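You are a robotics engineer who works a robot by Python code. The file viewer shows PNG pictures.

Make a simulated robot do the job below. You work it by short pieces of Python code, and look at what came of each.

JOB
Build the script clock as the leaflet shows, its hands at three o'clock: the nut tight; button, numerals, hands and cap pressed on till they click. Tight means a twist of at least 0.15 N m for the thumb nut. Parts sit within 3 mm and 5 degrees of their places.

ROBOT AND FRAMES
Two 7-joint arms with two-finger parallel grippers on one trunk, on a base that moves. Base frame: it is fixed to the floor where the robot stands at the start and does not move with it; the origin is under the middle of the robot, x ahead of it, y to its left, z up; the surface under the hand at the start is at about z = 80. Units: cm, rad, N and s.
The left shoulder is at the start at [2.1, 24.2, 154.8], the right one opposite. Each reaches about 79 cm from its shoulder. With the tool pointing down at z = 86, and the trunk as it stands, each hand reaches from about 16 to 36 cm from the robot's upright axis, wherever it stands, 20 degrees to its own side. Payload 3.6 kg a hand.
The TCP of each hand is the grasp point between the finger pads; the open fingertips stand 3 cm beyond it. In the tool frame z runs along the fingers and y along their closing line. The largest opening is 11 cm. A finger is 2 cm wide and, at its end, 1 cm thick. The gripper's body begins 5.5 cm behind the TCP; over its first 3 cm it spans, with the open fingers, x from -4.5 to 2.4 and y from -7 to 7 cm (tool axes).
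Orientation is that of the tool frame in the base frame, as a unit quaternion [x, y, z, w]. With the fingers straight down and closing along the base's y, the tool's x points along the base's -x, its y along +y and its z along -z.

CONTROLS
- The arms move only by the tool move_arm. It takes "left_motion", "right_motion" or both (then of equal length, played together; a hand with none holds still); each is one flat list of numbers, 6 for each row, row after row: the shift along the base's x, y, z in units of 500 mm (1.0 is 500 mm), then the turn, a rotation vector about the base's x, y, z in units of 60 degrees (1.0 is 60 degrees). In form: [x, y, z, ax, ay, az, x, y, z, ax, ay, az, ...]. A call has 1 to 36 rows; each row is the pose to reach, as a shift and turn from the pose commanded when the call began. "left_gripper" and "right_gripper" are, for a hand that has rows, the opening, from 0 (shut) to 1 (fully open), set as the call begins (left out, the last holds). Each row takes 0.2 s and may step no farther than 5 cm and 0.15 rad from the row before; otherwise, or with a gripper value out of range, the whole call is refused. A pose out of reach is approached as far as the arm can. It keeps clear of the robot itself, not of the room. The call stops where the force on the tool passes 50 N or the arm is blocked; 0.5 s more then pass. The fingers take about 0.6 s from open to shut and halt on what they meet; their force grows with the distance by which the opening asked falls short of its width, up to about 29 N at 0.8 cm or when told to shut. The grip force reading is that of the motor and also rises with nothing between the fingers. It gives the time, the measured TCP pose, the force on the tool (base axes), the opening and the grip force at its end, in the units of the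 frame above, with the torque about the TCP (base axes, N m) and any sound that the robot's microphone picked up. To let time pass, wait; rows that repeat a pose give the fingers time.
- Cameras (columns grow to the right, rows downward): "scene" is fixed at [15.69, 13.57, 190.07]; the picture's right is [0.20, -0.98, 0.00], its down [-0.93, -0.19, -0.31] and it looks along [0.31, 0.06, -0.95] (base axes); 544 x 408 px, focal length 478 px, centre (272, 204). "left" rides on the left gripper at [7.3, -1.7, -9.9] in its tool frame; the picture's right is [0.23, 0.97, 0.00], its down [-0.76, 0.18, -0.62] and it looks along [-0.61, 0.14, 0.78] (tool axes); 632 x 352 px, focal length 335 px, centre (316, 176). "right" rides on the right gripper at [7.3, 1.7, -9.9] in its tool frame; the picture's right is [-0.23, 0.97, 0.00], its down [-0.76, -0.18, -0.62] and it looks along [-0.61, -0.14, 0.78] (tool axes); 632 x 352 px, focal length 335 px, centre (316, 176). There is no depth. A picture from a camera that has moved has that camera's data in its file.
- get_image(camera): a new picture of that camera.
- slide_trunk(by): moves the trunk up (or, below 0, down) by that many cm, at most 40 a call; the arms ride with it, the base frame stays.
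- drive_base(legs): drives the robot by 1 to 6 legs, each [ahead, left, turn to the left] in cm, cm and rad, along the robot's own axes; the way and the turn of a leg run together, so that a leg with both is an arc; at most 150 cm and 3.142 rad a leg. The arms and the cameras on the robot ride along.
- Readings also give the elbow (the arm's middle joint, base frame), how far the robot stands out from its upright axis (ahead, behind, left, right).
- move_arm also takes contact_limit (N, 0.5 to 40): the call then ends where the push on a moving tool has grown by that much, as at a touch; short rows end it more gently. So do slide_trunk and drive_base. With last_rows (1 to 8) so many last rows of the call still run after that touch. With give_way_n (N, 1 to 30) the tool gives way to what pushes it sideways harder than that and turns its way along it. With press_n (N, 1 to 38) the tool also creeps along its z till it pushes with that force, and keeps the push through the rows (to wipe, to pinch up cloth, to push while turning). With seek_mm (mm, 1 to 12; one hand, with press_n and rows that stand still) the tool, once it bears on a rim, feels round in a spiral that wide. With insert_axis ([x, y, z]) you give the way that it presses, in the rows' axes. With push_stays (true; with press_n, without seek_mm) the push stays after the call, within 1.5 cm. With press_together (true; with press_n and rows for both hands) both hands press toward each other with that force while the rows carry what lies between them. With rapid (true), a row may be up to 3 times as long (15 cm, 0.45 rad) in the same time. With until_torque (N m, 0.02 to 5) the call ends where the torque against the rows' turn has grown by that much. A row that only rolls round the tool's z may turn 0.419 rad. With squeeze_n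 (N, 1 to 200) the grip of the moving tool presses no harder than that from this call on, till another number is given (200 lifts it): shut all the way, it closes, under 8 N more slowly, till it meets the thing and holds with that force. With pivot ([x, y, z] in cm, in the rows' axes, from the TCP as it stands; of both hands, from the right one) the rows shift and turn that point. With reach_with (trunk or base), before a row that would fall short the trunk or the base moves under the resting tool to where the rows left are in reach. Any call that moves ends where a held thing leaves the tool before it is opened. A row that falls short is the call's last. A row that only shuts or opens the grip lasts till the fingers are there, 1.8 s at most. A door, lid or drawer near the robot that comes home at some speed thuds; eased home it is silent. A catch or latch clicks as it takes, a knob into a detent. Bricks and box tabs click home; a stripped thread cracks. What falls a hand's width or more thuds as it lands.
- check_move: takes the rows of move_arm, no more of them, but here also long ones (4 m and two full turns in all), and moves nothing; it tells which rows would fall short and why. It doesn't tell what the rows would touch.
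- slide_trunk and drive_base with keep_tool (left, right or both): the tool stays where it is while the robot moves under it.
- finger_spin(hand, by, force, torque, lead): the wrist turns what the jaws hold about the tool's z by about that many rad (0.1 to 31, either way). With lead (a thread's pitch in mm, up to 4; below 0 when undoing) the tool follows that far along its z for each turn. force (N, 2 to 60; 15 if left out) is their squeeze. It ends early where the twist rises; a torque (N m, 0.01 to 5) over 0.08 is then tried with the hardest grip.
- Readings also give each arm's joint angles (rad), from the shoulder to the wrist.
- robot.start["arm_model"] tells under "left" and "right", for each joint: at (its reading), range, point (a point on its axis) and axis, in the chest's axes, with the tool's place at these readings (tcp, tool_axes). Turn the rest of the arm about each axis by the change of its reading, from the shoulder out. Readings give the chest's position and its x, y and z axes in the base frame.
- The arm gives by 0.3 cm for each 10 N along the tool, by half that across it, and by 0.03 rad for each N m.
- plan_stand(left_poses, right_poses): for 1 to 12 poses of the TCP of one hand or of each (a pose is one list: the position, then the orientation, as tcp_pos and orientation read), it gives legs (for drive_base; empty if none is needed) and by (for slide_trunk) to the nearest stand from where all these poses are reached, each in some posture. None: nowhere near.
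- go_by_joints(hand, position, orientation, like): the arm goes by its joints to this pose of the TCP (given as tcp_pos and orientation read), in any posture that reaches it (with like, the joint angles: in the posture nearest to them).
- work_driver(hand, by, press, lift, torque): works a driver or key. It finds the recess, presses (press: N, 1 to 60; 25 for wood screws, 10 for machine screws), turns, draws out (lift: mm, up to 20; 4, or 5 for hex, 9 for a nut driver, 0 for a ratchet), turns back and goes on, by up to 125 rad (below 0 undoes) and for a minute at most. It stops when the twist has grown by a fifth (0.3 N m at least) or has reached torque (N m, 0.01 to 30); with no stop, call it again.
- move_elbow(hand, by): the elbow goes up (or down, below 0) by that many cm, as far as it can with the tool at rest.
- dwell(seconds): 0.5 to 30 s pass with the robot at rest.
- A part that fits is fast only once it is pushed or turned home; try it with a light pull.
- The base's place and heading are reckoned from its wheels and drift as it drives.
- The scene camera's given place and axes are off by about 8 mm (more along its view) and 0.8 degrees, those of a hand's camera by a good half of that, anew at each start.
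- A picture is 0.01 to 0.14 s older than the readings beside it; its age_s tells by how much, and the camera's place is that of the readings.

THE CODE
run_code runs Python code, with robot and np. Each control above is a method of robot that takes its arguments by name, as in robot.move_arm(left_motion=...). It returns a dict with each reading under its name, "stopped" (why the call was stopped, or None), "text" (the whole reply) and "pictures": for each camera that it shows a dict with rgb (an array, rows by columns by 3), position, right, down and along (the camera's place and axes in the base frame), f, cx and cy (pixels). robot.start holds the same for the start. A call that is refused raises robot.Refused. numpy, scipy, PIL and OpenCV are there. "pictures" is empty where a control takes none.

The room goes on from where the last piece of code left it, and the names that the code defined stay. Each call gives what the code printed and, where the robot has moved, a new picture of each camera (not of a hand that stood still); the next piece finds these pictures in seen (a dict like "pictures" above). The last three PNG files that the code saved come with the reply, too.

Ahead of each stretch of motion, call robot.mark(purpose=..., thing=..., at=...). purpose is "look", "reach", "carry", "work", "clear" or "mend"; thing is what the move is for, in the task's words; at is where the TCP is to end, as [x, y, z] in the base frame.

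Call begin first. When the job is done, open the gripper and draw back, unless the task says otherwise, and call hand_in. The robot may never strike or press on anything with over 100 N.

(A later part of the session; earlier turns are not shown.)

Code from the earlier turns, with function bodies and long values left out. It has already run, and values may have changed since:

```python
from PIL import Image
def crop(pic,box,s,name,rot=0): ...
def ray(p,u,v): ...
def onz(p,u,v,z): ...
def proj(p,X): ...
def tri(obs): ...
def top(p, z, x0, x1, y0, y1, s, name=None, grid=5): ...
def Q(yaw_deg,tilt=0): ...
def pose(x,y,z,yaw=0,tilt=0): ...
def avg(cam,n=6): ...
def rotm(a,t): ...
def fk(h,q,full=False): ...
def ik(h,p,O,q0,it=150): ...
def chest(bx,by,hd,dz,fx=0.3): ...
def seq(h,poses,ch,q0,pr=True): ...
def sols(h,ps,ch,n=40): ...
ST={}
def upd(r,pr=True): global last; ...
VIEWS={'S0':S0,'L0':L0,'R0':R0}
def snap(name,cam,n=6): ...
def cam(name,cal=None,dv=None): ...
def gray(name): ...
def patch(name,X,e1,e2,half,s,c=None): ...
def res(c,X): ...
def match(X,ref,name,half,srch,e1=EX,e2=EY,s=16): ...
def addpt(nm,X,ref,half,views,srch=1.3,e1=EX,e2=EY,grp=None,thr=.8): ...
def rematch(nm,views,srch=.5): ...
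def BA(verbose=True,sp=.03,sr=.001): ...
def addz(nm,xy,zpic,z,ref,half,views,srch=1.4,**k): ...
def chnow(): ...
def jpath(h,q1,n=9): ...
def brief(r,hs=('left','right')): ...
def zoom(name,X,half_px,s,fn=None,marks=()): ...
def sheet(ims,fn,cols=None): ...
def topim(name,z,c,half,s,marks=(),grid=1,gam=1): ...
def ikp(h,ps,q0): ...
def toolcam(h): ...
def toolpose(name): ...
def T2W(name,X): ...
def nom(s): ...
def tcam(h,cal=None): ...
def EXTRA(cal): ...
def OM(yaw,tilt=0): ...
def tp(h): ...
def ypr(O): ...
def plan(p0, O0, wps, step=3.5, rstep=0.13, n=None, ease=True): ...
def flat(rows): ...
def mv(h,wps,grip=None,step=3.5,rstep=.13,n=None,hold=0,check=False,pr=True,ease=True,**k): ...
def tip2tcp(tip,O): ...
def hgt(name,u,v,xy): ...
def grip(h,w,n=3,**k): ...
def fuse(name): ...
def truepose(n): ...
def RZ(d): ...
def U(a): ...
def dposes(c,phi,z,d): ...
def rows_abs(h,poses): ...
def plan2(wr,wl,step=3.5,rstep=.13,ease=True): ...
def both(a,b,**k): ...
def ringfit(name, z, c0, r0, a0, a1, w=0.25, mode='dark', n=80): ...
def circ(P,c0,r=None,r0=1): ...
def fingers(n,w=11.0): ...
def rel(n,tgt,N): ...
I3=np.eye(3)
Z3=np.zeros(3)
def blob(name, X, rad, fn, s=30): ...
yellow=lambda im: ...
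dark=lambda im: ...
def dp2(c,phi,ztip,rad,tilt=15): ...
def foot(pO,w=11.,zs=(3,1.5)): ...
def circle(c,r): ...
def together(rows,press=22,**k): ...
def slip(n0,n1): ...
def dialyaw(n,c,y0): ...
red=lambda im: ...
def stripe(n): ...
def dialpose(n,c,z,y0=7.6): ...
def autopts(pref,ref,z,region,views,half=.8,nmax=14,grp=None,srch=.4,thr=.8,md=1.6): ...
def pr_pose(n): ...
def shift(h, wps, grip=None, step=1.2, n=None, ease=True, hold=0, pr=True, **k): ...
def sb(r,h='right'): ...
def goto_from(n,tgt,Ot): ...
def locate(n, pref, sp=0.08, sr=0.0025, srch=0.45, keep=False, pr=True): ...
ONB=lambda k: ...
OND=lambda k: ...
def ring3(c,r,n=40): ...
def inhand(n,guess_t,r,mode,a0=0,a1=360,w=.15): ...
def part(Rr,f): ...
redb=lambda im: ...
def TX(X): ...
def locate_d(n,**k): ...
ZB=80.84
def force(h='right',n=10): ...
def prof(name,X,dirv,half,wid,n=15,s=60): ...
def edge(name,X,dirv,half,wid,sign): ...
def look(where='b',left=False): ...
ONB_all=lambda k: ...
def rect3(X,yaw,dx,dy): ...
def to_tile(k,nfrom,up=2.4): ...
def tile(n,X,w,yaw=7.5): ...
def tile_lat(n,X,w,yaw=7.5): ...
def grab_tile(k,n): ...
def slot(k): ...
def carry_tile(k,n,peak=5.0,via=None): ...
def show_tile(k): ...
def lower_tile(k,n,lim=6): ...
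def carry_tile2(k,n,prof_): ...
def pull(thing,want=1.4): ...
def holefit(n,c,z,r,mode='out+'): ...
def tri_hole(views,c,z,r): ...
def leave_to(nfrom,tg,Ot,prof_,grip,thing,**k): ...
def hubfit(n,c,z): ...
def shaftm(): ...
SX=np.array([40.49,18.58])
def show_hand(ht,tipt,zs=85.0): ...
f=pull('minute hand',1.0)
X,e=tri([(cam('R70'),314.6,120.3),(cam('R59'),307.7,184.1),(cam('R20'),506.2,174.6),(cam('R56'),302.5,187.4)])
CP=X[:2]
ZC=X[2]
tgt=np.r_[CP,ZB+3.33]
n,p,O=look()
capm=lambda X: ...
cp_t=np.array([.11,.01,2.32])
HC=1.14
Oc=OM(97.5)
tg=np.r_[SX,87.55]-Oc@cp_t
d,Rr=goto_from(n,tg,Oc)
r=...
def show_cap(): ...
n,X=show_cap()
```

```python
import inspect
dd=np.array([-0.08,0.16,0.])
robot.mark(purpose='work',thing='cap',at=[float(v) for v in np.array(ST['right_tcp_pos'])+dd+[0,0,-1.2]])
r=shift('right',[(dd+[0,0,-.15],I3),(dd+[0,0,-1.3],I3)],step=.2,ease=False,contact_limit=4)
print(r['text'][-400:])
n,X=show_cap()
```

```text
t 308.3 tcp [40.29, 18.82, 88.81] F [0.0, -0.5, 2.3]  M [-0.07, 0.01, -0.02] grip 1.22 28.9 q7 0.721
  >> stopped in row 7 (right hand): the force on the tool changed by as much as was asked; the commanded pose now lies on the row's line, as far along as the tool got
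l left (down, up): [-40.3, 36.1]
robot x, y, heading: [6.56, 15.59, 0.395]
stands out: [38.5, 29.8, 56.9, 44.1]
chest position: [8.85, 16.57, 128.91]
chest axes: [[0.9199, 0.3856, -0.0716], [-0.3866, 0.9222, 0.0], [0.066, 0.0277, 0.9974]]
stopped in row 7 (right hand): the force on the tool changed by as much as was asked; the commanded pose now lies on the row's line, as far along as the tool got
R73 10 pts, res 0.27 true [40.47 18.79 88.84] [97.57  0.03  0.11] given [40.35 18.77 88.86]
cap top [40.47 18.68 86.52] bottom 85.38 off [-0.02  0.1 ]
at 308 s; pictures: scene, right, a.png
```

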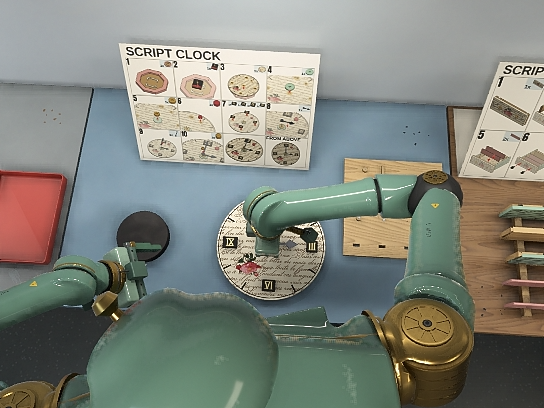

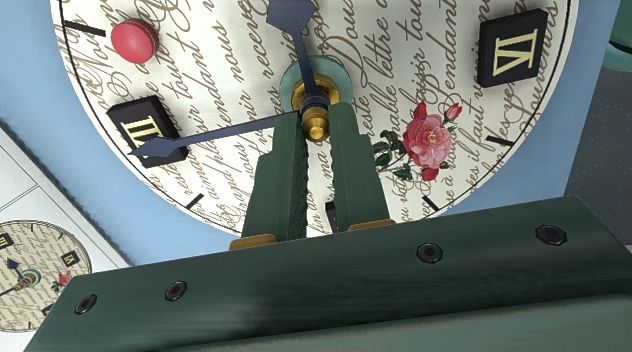

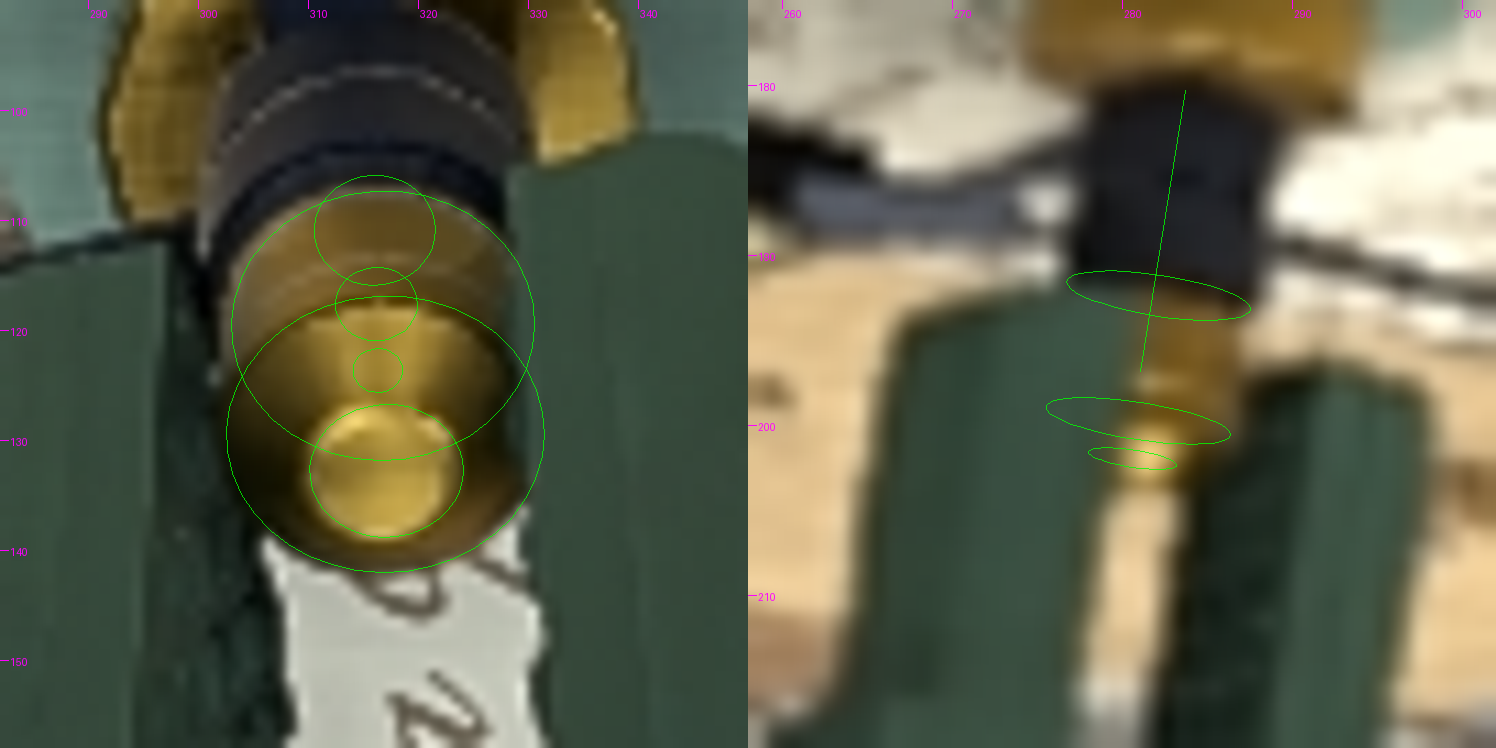

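```python
robot.mark(purpose='work',thing='cap',at=[float(v) for v in np.array(ST['right_tcp_pos'])+[0,0,-.25]])
r=shift('right',[([0,-.03,-.35],I3)],n=4,ease=False,contact_limit=10)
print([l for l in r['text'].split('\n') if 'heard' in l or 'sound' in l])
n,X=show_cap()
```

```text
t 309.2 tcp [40.32, 18.89, 88.75] F [-0.1, -2.2, 8.7]  M [-0.16, 0.0, 0.0] grip 1.22 29.1 q7 0.719
[]
R74 10 pts, res 0.30 true [40.48 18.8  88.83] [97.6  -0.12  0.08] given [40.32 18.88 88.85]
cap top [40.48 18.69 86.51] bottom 85.37 off [-0.01  0.11]
at 309 s; pictures: scene, a.png
```

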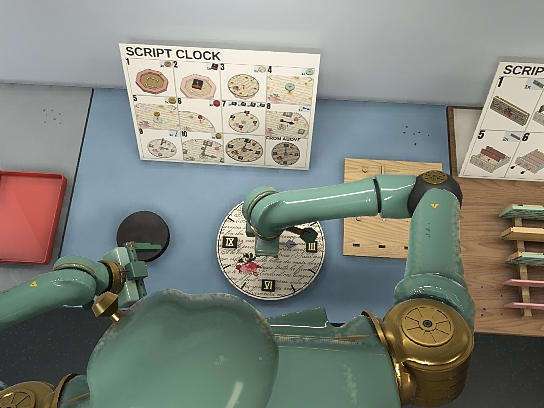

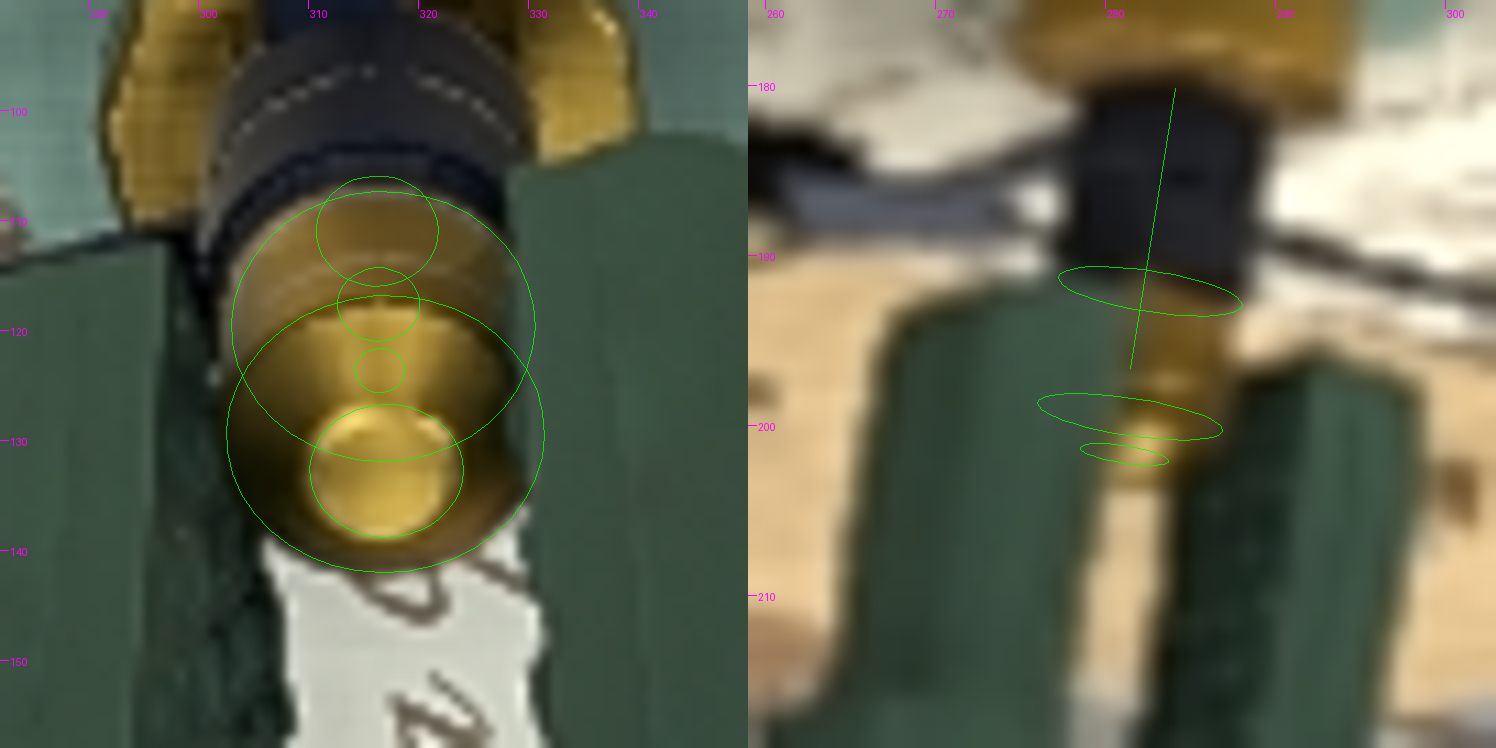

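```python
print([k for k in VIEWS][-30:])
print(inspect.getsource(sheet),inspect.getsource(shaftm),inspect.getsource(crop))
snap('Ls','left',12);VIEWS['Ls'].pop('g',None);locate_d('Ls',pr=False)
snap('Rs','right',12);locate_d('Rs')
snap('Ss','scene',12)
sheet([zoom('Ls',[*SX,85.5],40,9),zoom('Rs',[*SX,85.5],45,8)],'a.png')
sheet([zoom('R72',[*SX,85.5],36,10),zoom('R71',[*SX,85.5],36,10)],'b.png')
Image.fromarray(VIEWS['Ls']['rgb']).resize((1264,704),Image.BICUBIC).save('c.png')
```

```text
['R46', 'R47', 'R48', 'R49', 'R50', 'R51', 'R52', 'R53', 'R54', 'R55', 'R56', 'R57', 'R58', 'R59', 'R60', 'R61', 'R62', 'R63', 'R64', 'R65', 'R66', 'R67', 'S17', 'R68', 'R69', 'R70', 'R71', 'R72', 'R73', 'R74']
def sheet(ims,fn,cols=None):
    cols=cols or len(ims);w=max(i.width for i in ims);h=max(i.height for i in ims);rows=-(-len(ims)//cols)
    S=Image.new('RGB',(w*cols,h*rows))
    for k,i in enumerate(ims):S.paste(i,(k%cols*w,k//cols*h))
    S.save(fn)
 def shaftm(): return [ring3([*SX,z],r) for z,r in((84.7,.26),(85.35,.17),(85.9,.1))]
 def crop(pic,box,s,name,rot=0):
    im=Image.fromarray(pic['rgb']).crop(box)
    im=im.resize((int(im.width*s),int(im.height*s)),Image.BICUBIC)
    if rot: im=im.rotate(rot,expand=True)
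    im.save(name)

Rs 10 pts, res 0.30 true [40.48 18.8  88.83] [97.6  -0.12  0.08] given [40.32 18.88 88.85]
at 309 s; pictures: a.png, b.png, c.png
```

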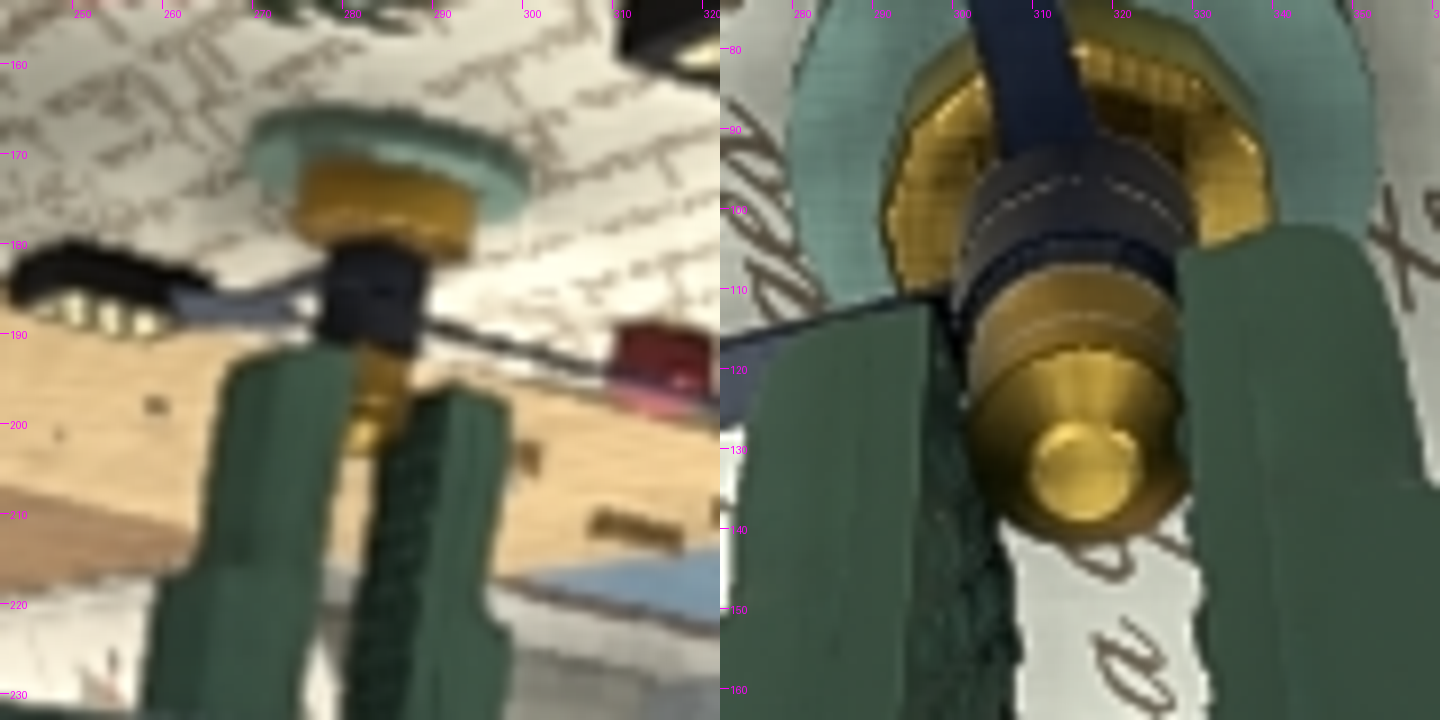

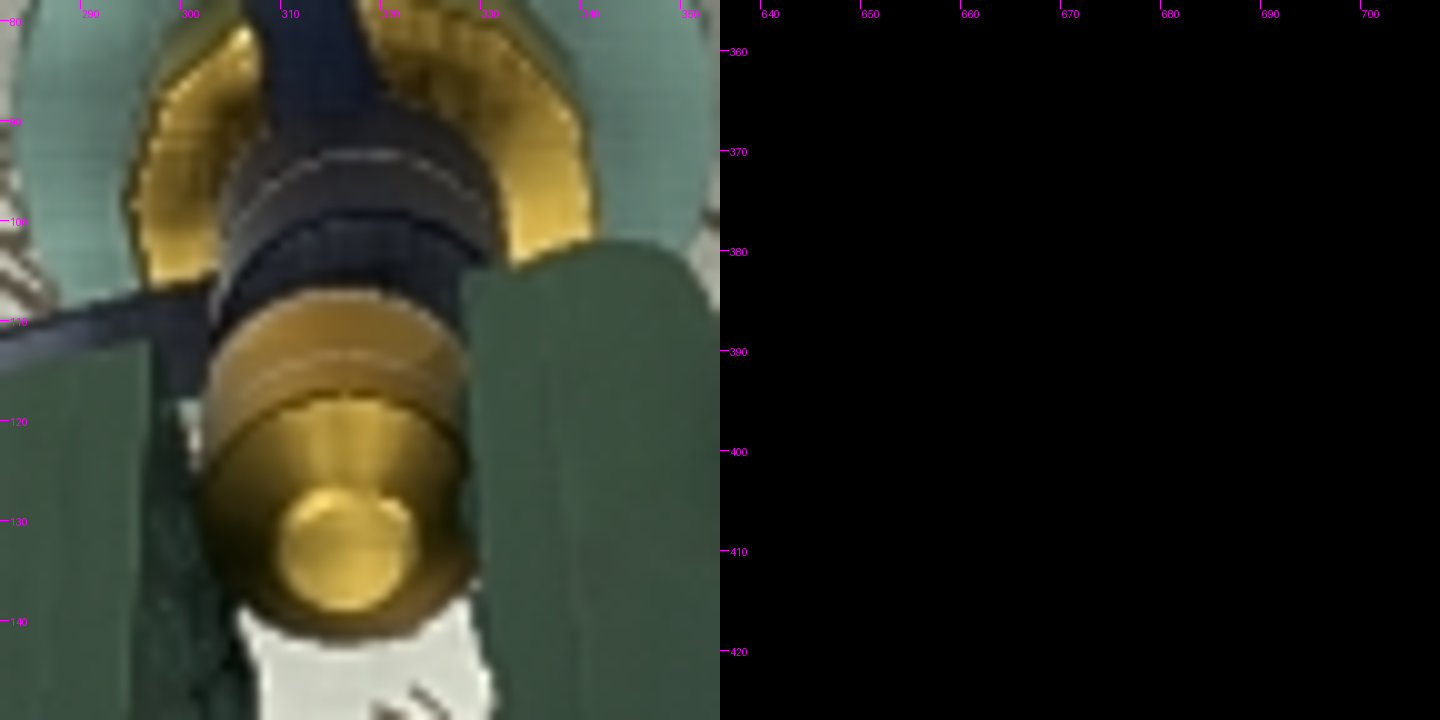

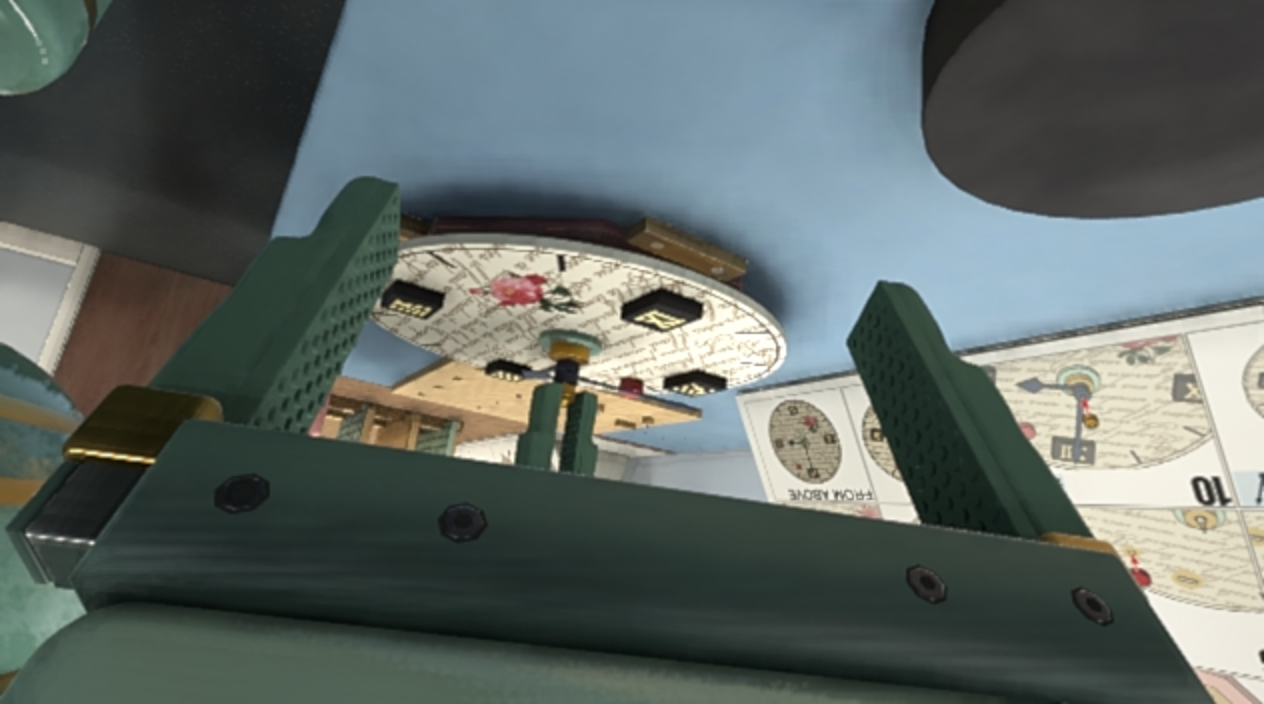

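```python
Fs=[];Ms=[]
for i in range(25):
    g=robot.get_image(camera='right')
    if i==0:print([k for k in g])
    if 'right_contact_force' in g:Fs.append(g['right_contact_force']);Ms.append(g['right_moment'])
if Fs:print(np.mean(Fs,0),np.std(Fs,0),np.mean(Ms,0),np.std(Ms,0))
print(cp_t,HC,CP,ZC)
c=cam('Rs');print(c['position'],cam('Ls')['position'])
mk=[ring3([*SX,85.33],.69),ring3([*SX,84.7],.69),ring3([*SX,84.05],.69)]
sheet([zoom('Rs',[*SX,85.6],30,12,marks=mk),zoom('Ls',[*SX,85.6],18,20,marks=mk)],'a.png')
sheet([zoom('Rs',[*SX,85.6],30,12),zoom('Ls',[*SX,85.6],18,20)],'b.png')
```

```text
['stopped', 'text', 'taken', 'pictures']
[0.11 0.01 2.32] 1.14 [63.463 -2.792] 81.97852373536536
[39.917 11.249 98.986] [19.449 50.445 94.032]
at 309 s; pictures: a.png, b.png
```

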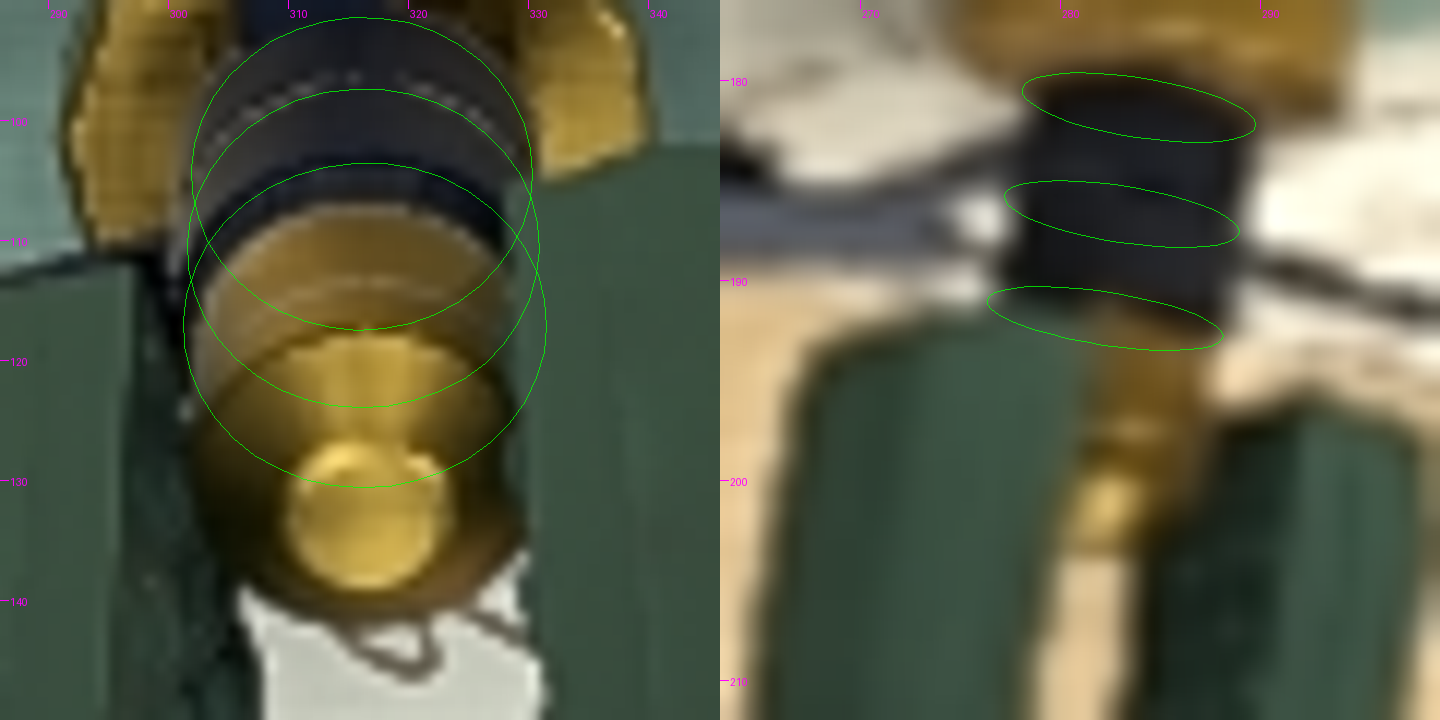

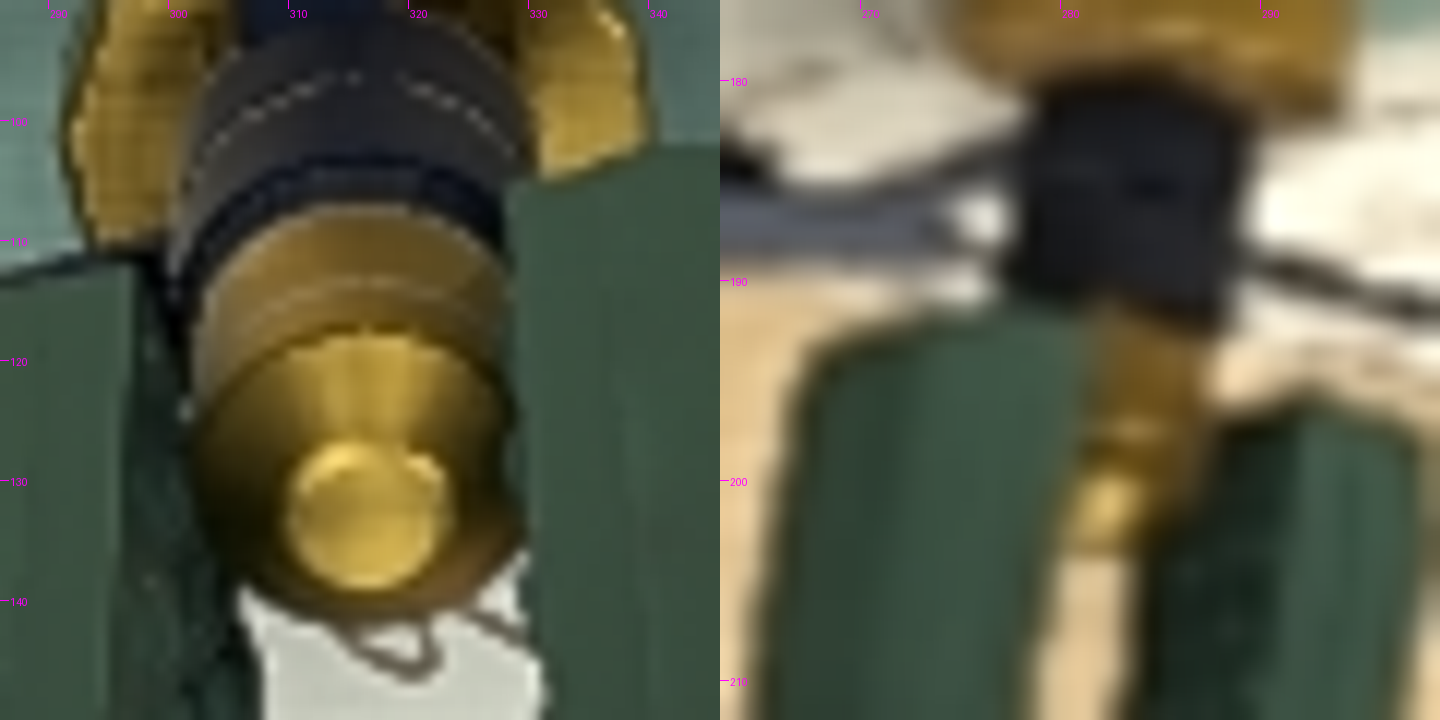

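```python
robot.mark(purpose='work',thing='cap',at=[float(v) for v in np.array(ST['right_tcp_pos'])+[0,-.2,-.1]])
r=shift('right',[([0,-.10,.12],I3),([0,-.22,.10],I3),([0,-.22,-.03],I3)],n=4,ease=False,hold=2)
n,X=show_cap()
```

```text
t 310.5 tcp [40.3, 18.82, 88.72] F [-1.3, 0.7, 8.7] [-0.83, 0.79, 8.8] M [-0.01, 0.04, -0.04] grip 1.22 29.5 q7 0.714
  >> heard: snap
R75 9 pts, res 0.23 true [40.48 18.76 88.72] [97.61  0.18  0.12] given [40.33 18.71 88.7 ]
cap top [40.48 18.65 86.4 ] bottom 85.26 off [-0.01  0.07]
at 311 s; pictures: scene, a.png
```

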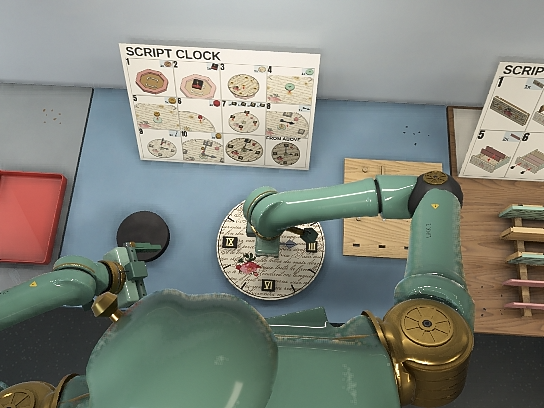

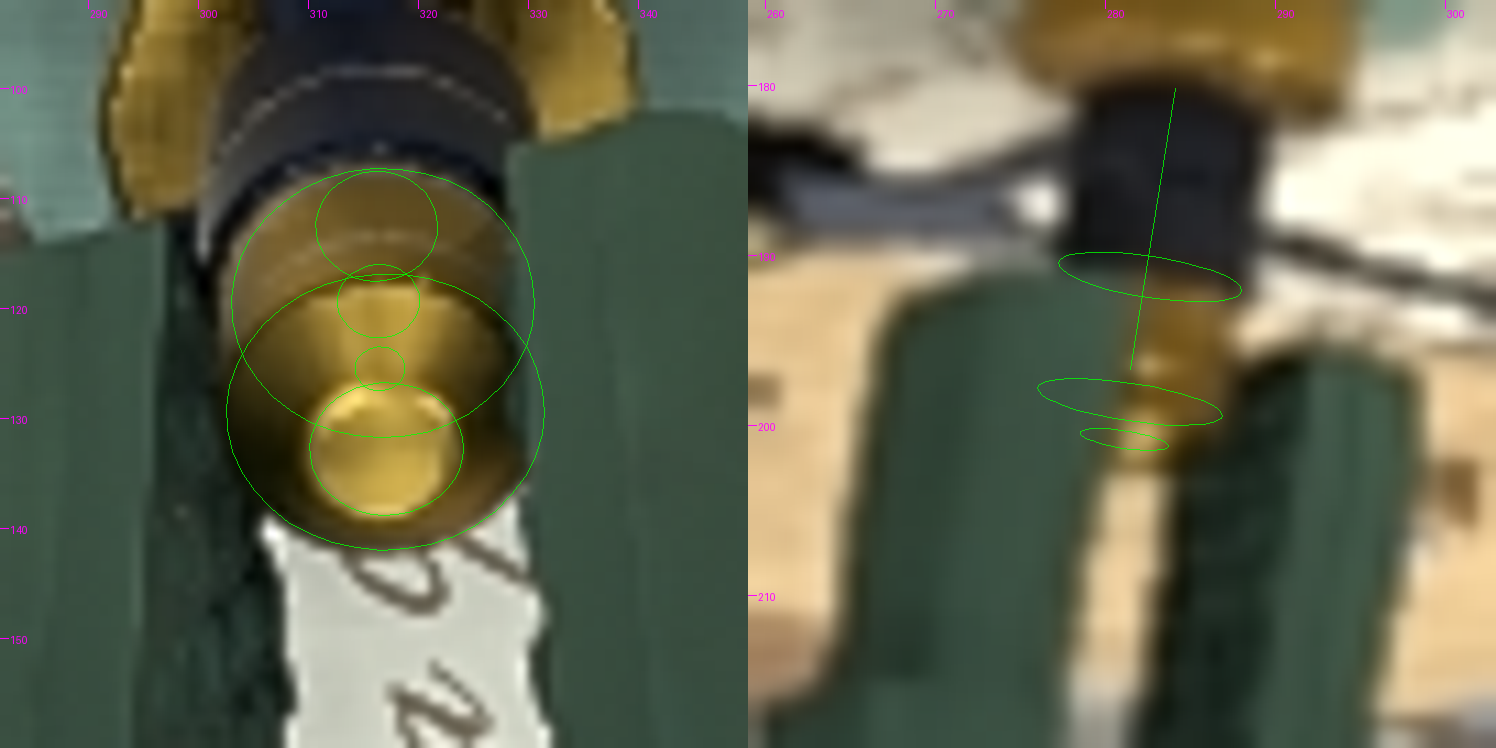

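```python
dz=(8.8+1.0)/37.
robot.mark(purpose='work',thing='cap',at=[float(x) for x in np.array(ST['right_tcp_pos'])+[0,0,dz]])
r=shift('right',[([0,0,dz],I3)],n=2,hold=2)
n,X=show_cap()
```

```text
t 311.4 tcp [40.31, 18.78, 88.73] F [-0.3, 1.6, 0.5] [-0.66, 1.1, 0.52] M [0.06, -0.01, 0.01] grip 1.22 28.6 q7 0.716
R76 9 pts, res 0.23 true [40.48 18.76 88.72] [97.58  0.16  0.12] given [40.34 18.68 88.7 ]
cap top [40.48 18.65 86.4 ] bottom 85.26 off [-0.01  0.07]
at 311 s; pictures: scene, a.png
```

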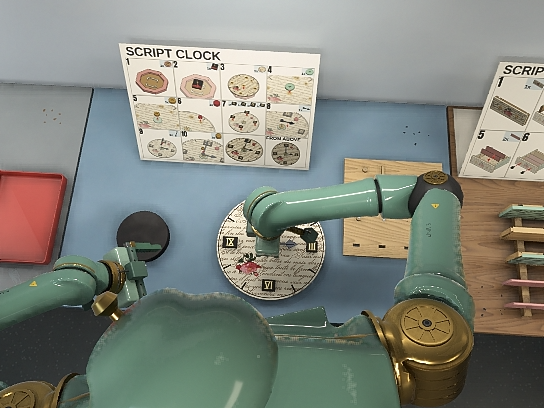

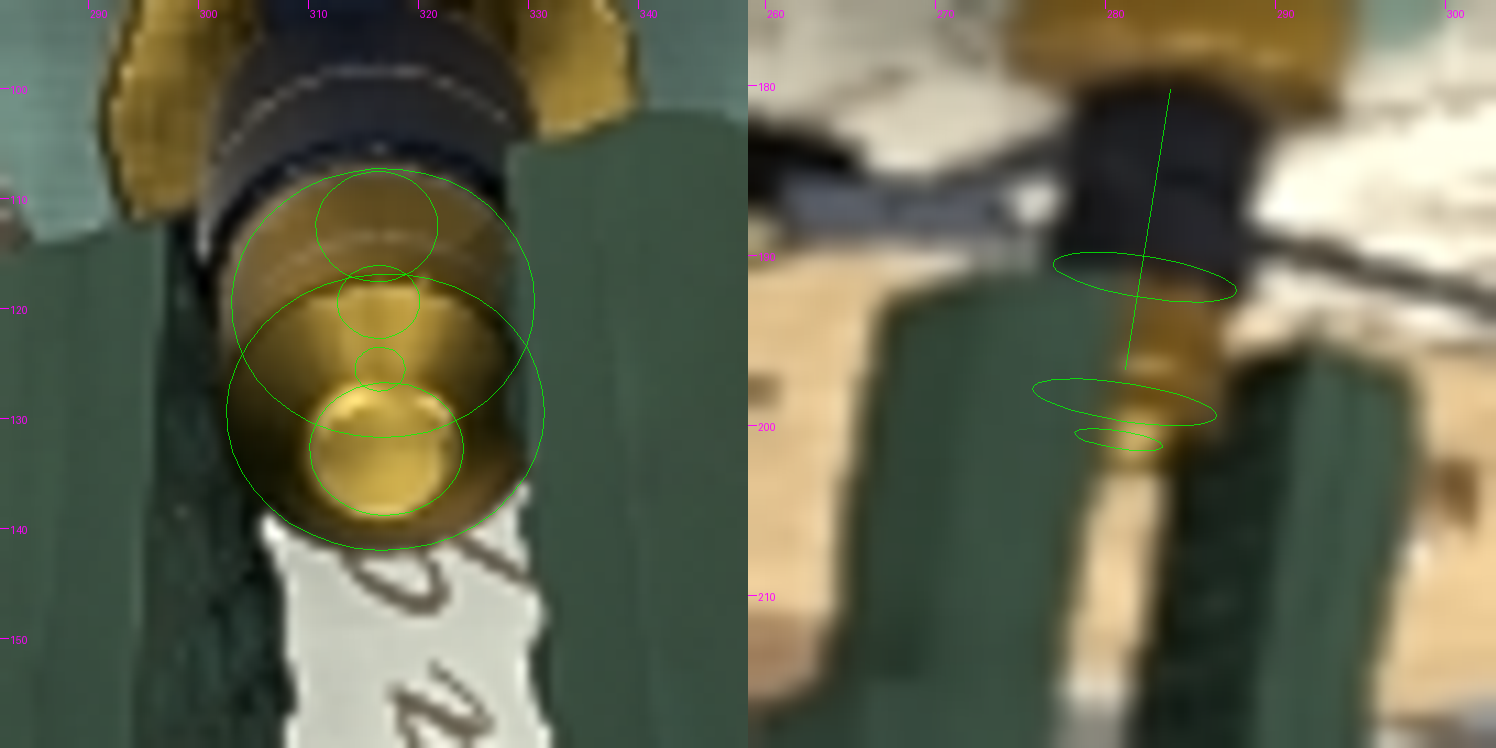

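```python
r=shift('right',[([0,0,.055],I3)],n=1,hold=2)
n,X=show_cap()
```

```text
t 312.1 tcp [40.31, 18.77, 88.73] F [-0.8, 0.9, 0.3] [-0.83, 1.34, 0.89] M [0.04, 0.01, 0.02] grip 1.22 28.9 q7 0.716
R77 9 pts, res 0.22 true [40.48 18.76 88.72] [97.58  0.15  0.13] given [40.35 18.67 88.71]
cap top [40.48 18.65 86.4 ] bottom 85.26 off [-0.01  0.07]
at 312 s; pictures: scene, a.png
```

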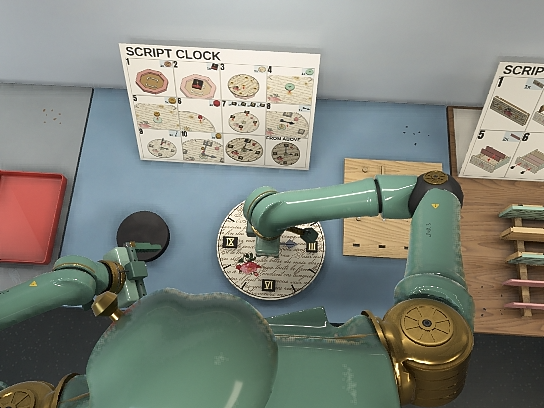

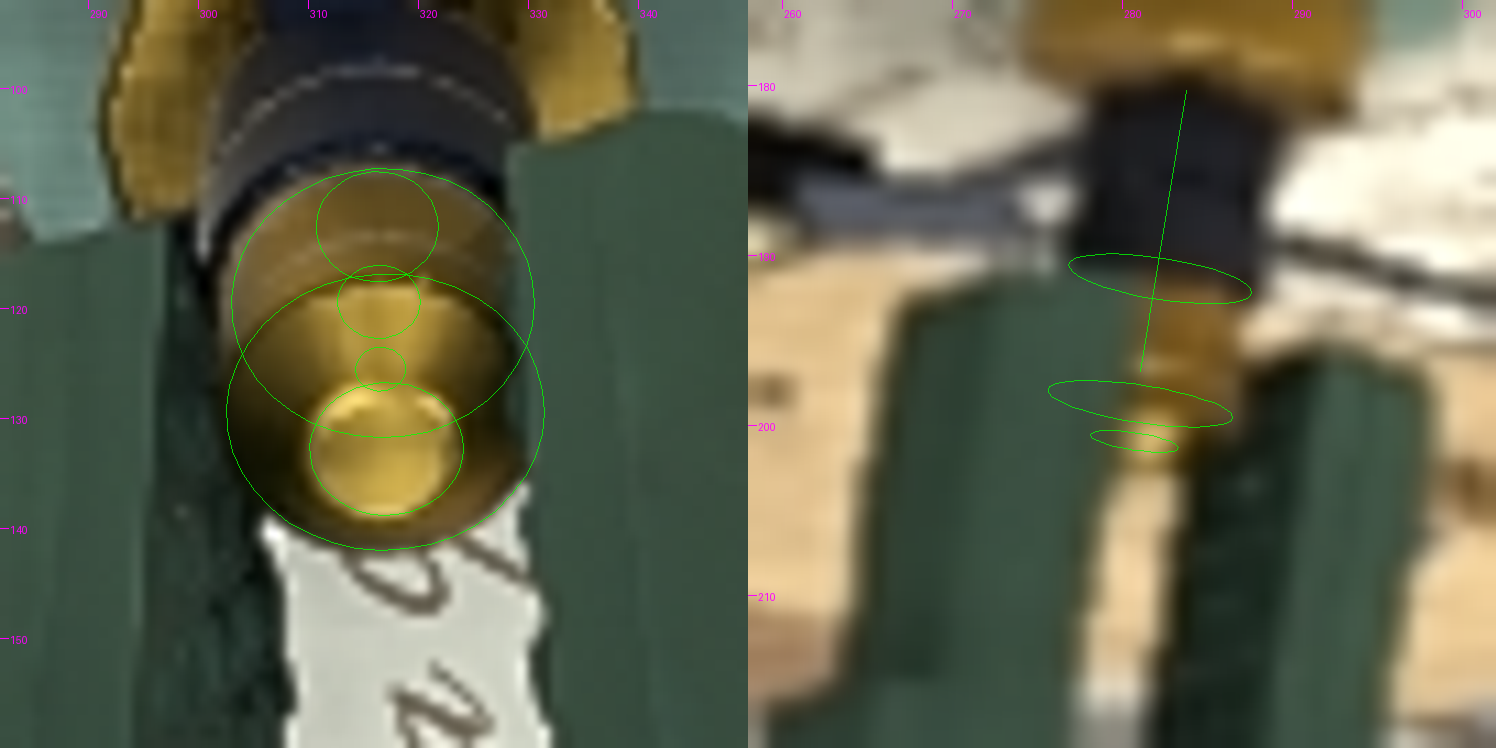

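```python
r=shift('right',[([0,0,.06],I3)],n=1,hold=2)
n,p,O=look('d')
```

```text
t 312.8 tcp [40.32, 18.77, 88.73] F [-1.8, 0.5, 0.9] [-1.42, 0.95, 0.92] M [0.03, 0.01, -0.05] grip 1.22 28.6 q7 0.716
R78 10 pts, res 0.27 true [40.49 18.75 88.73] [97.58  0.13  0.14] given [40.35 18.67 88.7 ]
at 313 s; pictures: scene
```

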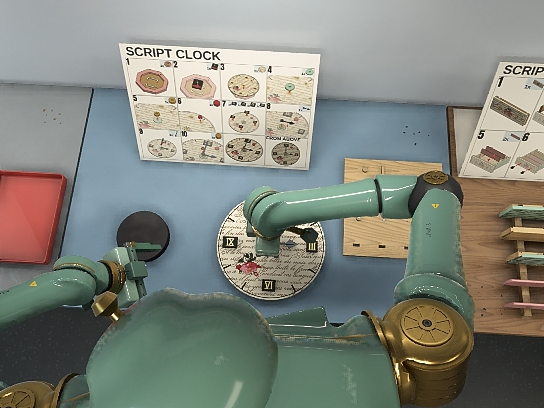

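```python
robot.mark(purpose='work',thing='cap',at=[float(x) for x in np.array(ST['right_tcp_pos'])+[0,0,.15]])
r=shift('right',[([0,0,.24],I3)],n=8,ease=False,contact_limit=1.8)
n,p,O=look('d')
```

```text
t 313.7 tcp [40.36, 18.79, 88.71] F [-1.5, -0.9, 0.3]  M [0.01, 0.01, 0.0] grip 1.22 29.3 q7 0.716
  >> stopped in row 2 (right hand): the force on the tool changed by as much as was asked; the commanded pose now lies on the row's line, as far along as the tool got
R79 10 pts, res 0.27 true [40.48 18.77 88.73] [97.56 -0.01  0.13] given [40.25 18.82 88.77]
at 314 s; pictures: scene
```

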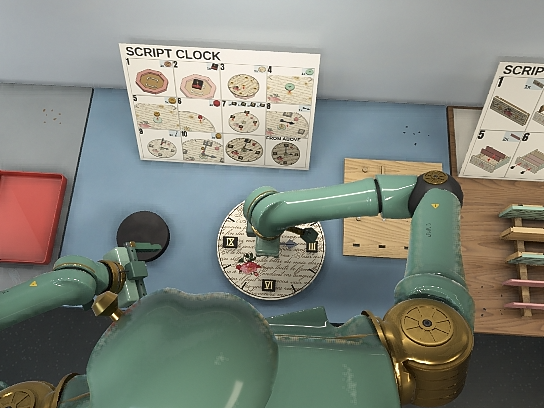

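```python
r=shift('right',[([0,0,.08],I3)],n=1,hold=2)
n,p,O=look('d')
```

```text
t 314.3 tcp [40.36, 18.79, 88.71] F [-1.4, -1.6, -1.6] [-1.11, 0.27, -1.96] M [-0.01, 0.06, -0.03] grip 1.22 28.7 q7 0.717
R80 9 pts, res 0.24 true [40.47 18.77 88.73] [97.57 -0.    0.12] given [40.26 18.82 88.77]
at 314 s; pictures: scene
```

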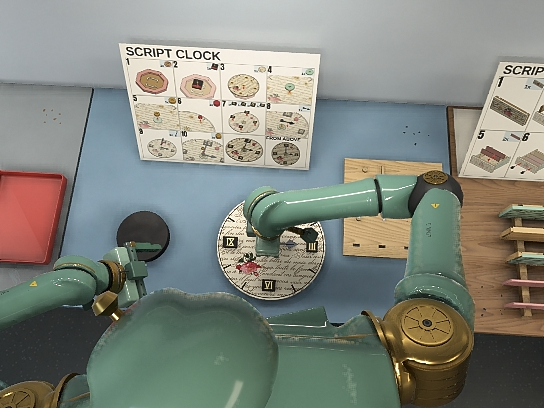

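```python
p0=np.array(ST['right_tcp_pos']);goal=np.array([42.,3.,102.]);D=goal-p0
wp=[(np.array([0,0,3.]),I3),(np.array([0.1,-1.2,6.5]),I3),(D*[.5,.5,0]+[0,0,11.3],I3),(D,I3)]
rows=plan(Z3,I3,wp,3.0,n=None,ease=True)
print((np.array(rows)[:,:3]*50).round(2) if np.abs(rows).max()<2 else np.round(rows,2))
ck=robot.check_move(right_motion=flat(rows));print(ck['text'])
```

```text
[[  0.     0.     1.79   0.     0.     0.  ]
 [  0.01  -0.17   4.15   0.     0.     0.  ]
 [  0.11  -1.31   6.68   0.     0.     0.  ]
 [  0.33  -3.38   8.8    0.     0.     0.  ]
 [  0.64  -6.23  10.56   0.     0.     0.  ]
 [  0.94  -9.    11.72   0.     0.     0.  ]
 [  1.21 -11.63  12.55   0.     0.     0.  ]
 [  1.45 -13.97  13.07   0.     0.     0.  ]
 [  1.64 -15.79  13.29   0.     0.     0.  ]]
every row is in reach
at 314 s; pictures: scene
```

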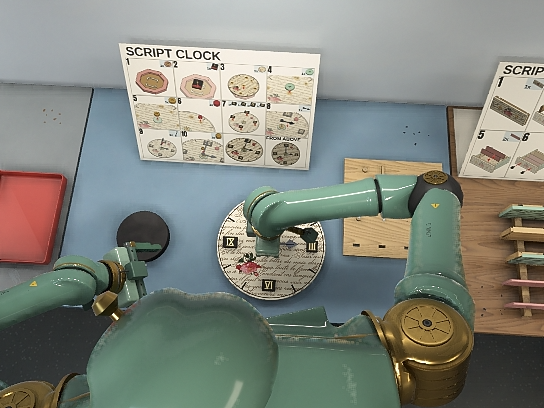

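```python
robot.mark(purpose='clear',thing='cap',at=[42.,3.,102.])
r=robot.move_arm(right_motion=[0.]*6,right_gripper=3.2/11);sb(r)
if r['right_grip_width']>2.6 and not r['stopped']:
    r=robot.move_arm(right_motion=flat(rows),right_gripper=1.0);sb(r)
    snap('Rf','right',10);snap('Sf','scene',10);snap('Lf','left',10)
    crop(VIEWS['Sf'],(202,180,342,320),7,'a.png')
    Image.fromarray(VIEWS['Rf']['rgb']).resize((1264,704),Image.BICUBIC).save('b.png')
    crop(VIEWS['Lf'],(170,90,410,230),5,'c.png',180)
```

```text
t 314.9 tcp [40.32, 18.73, 88.83] F [-0.5, 0.2, 0.8] [-0.2, -0.28, -0.79] M [-0.02, 0.0, 0.04] grip 3.22 0.1 q7 0.717
t 317.3 tcp [42.26, 3.25, 101.99] F [-0.4, -0.1, -0.6]  M [-0.02, -0.02, -0.01] grip 11.03 0.2 q7 0.562
at 317 s; pictures: scene, right, a.png, b.png, c.png
```

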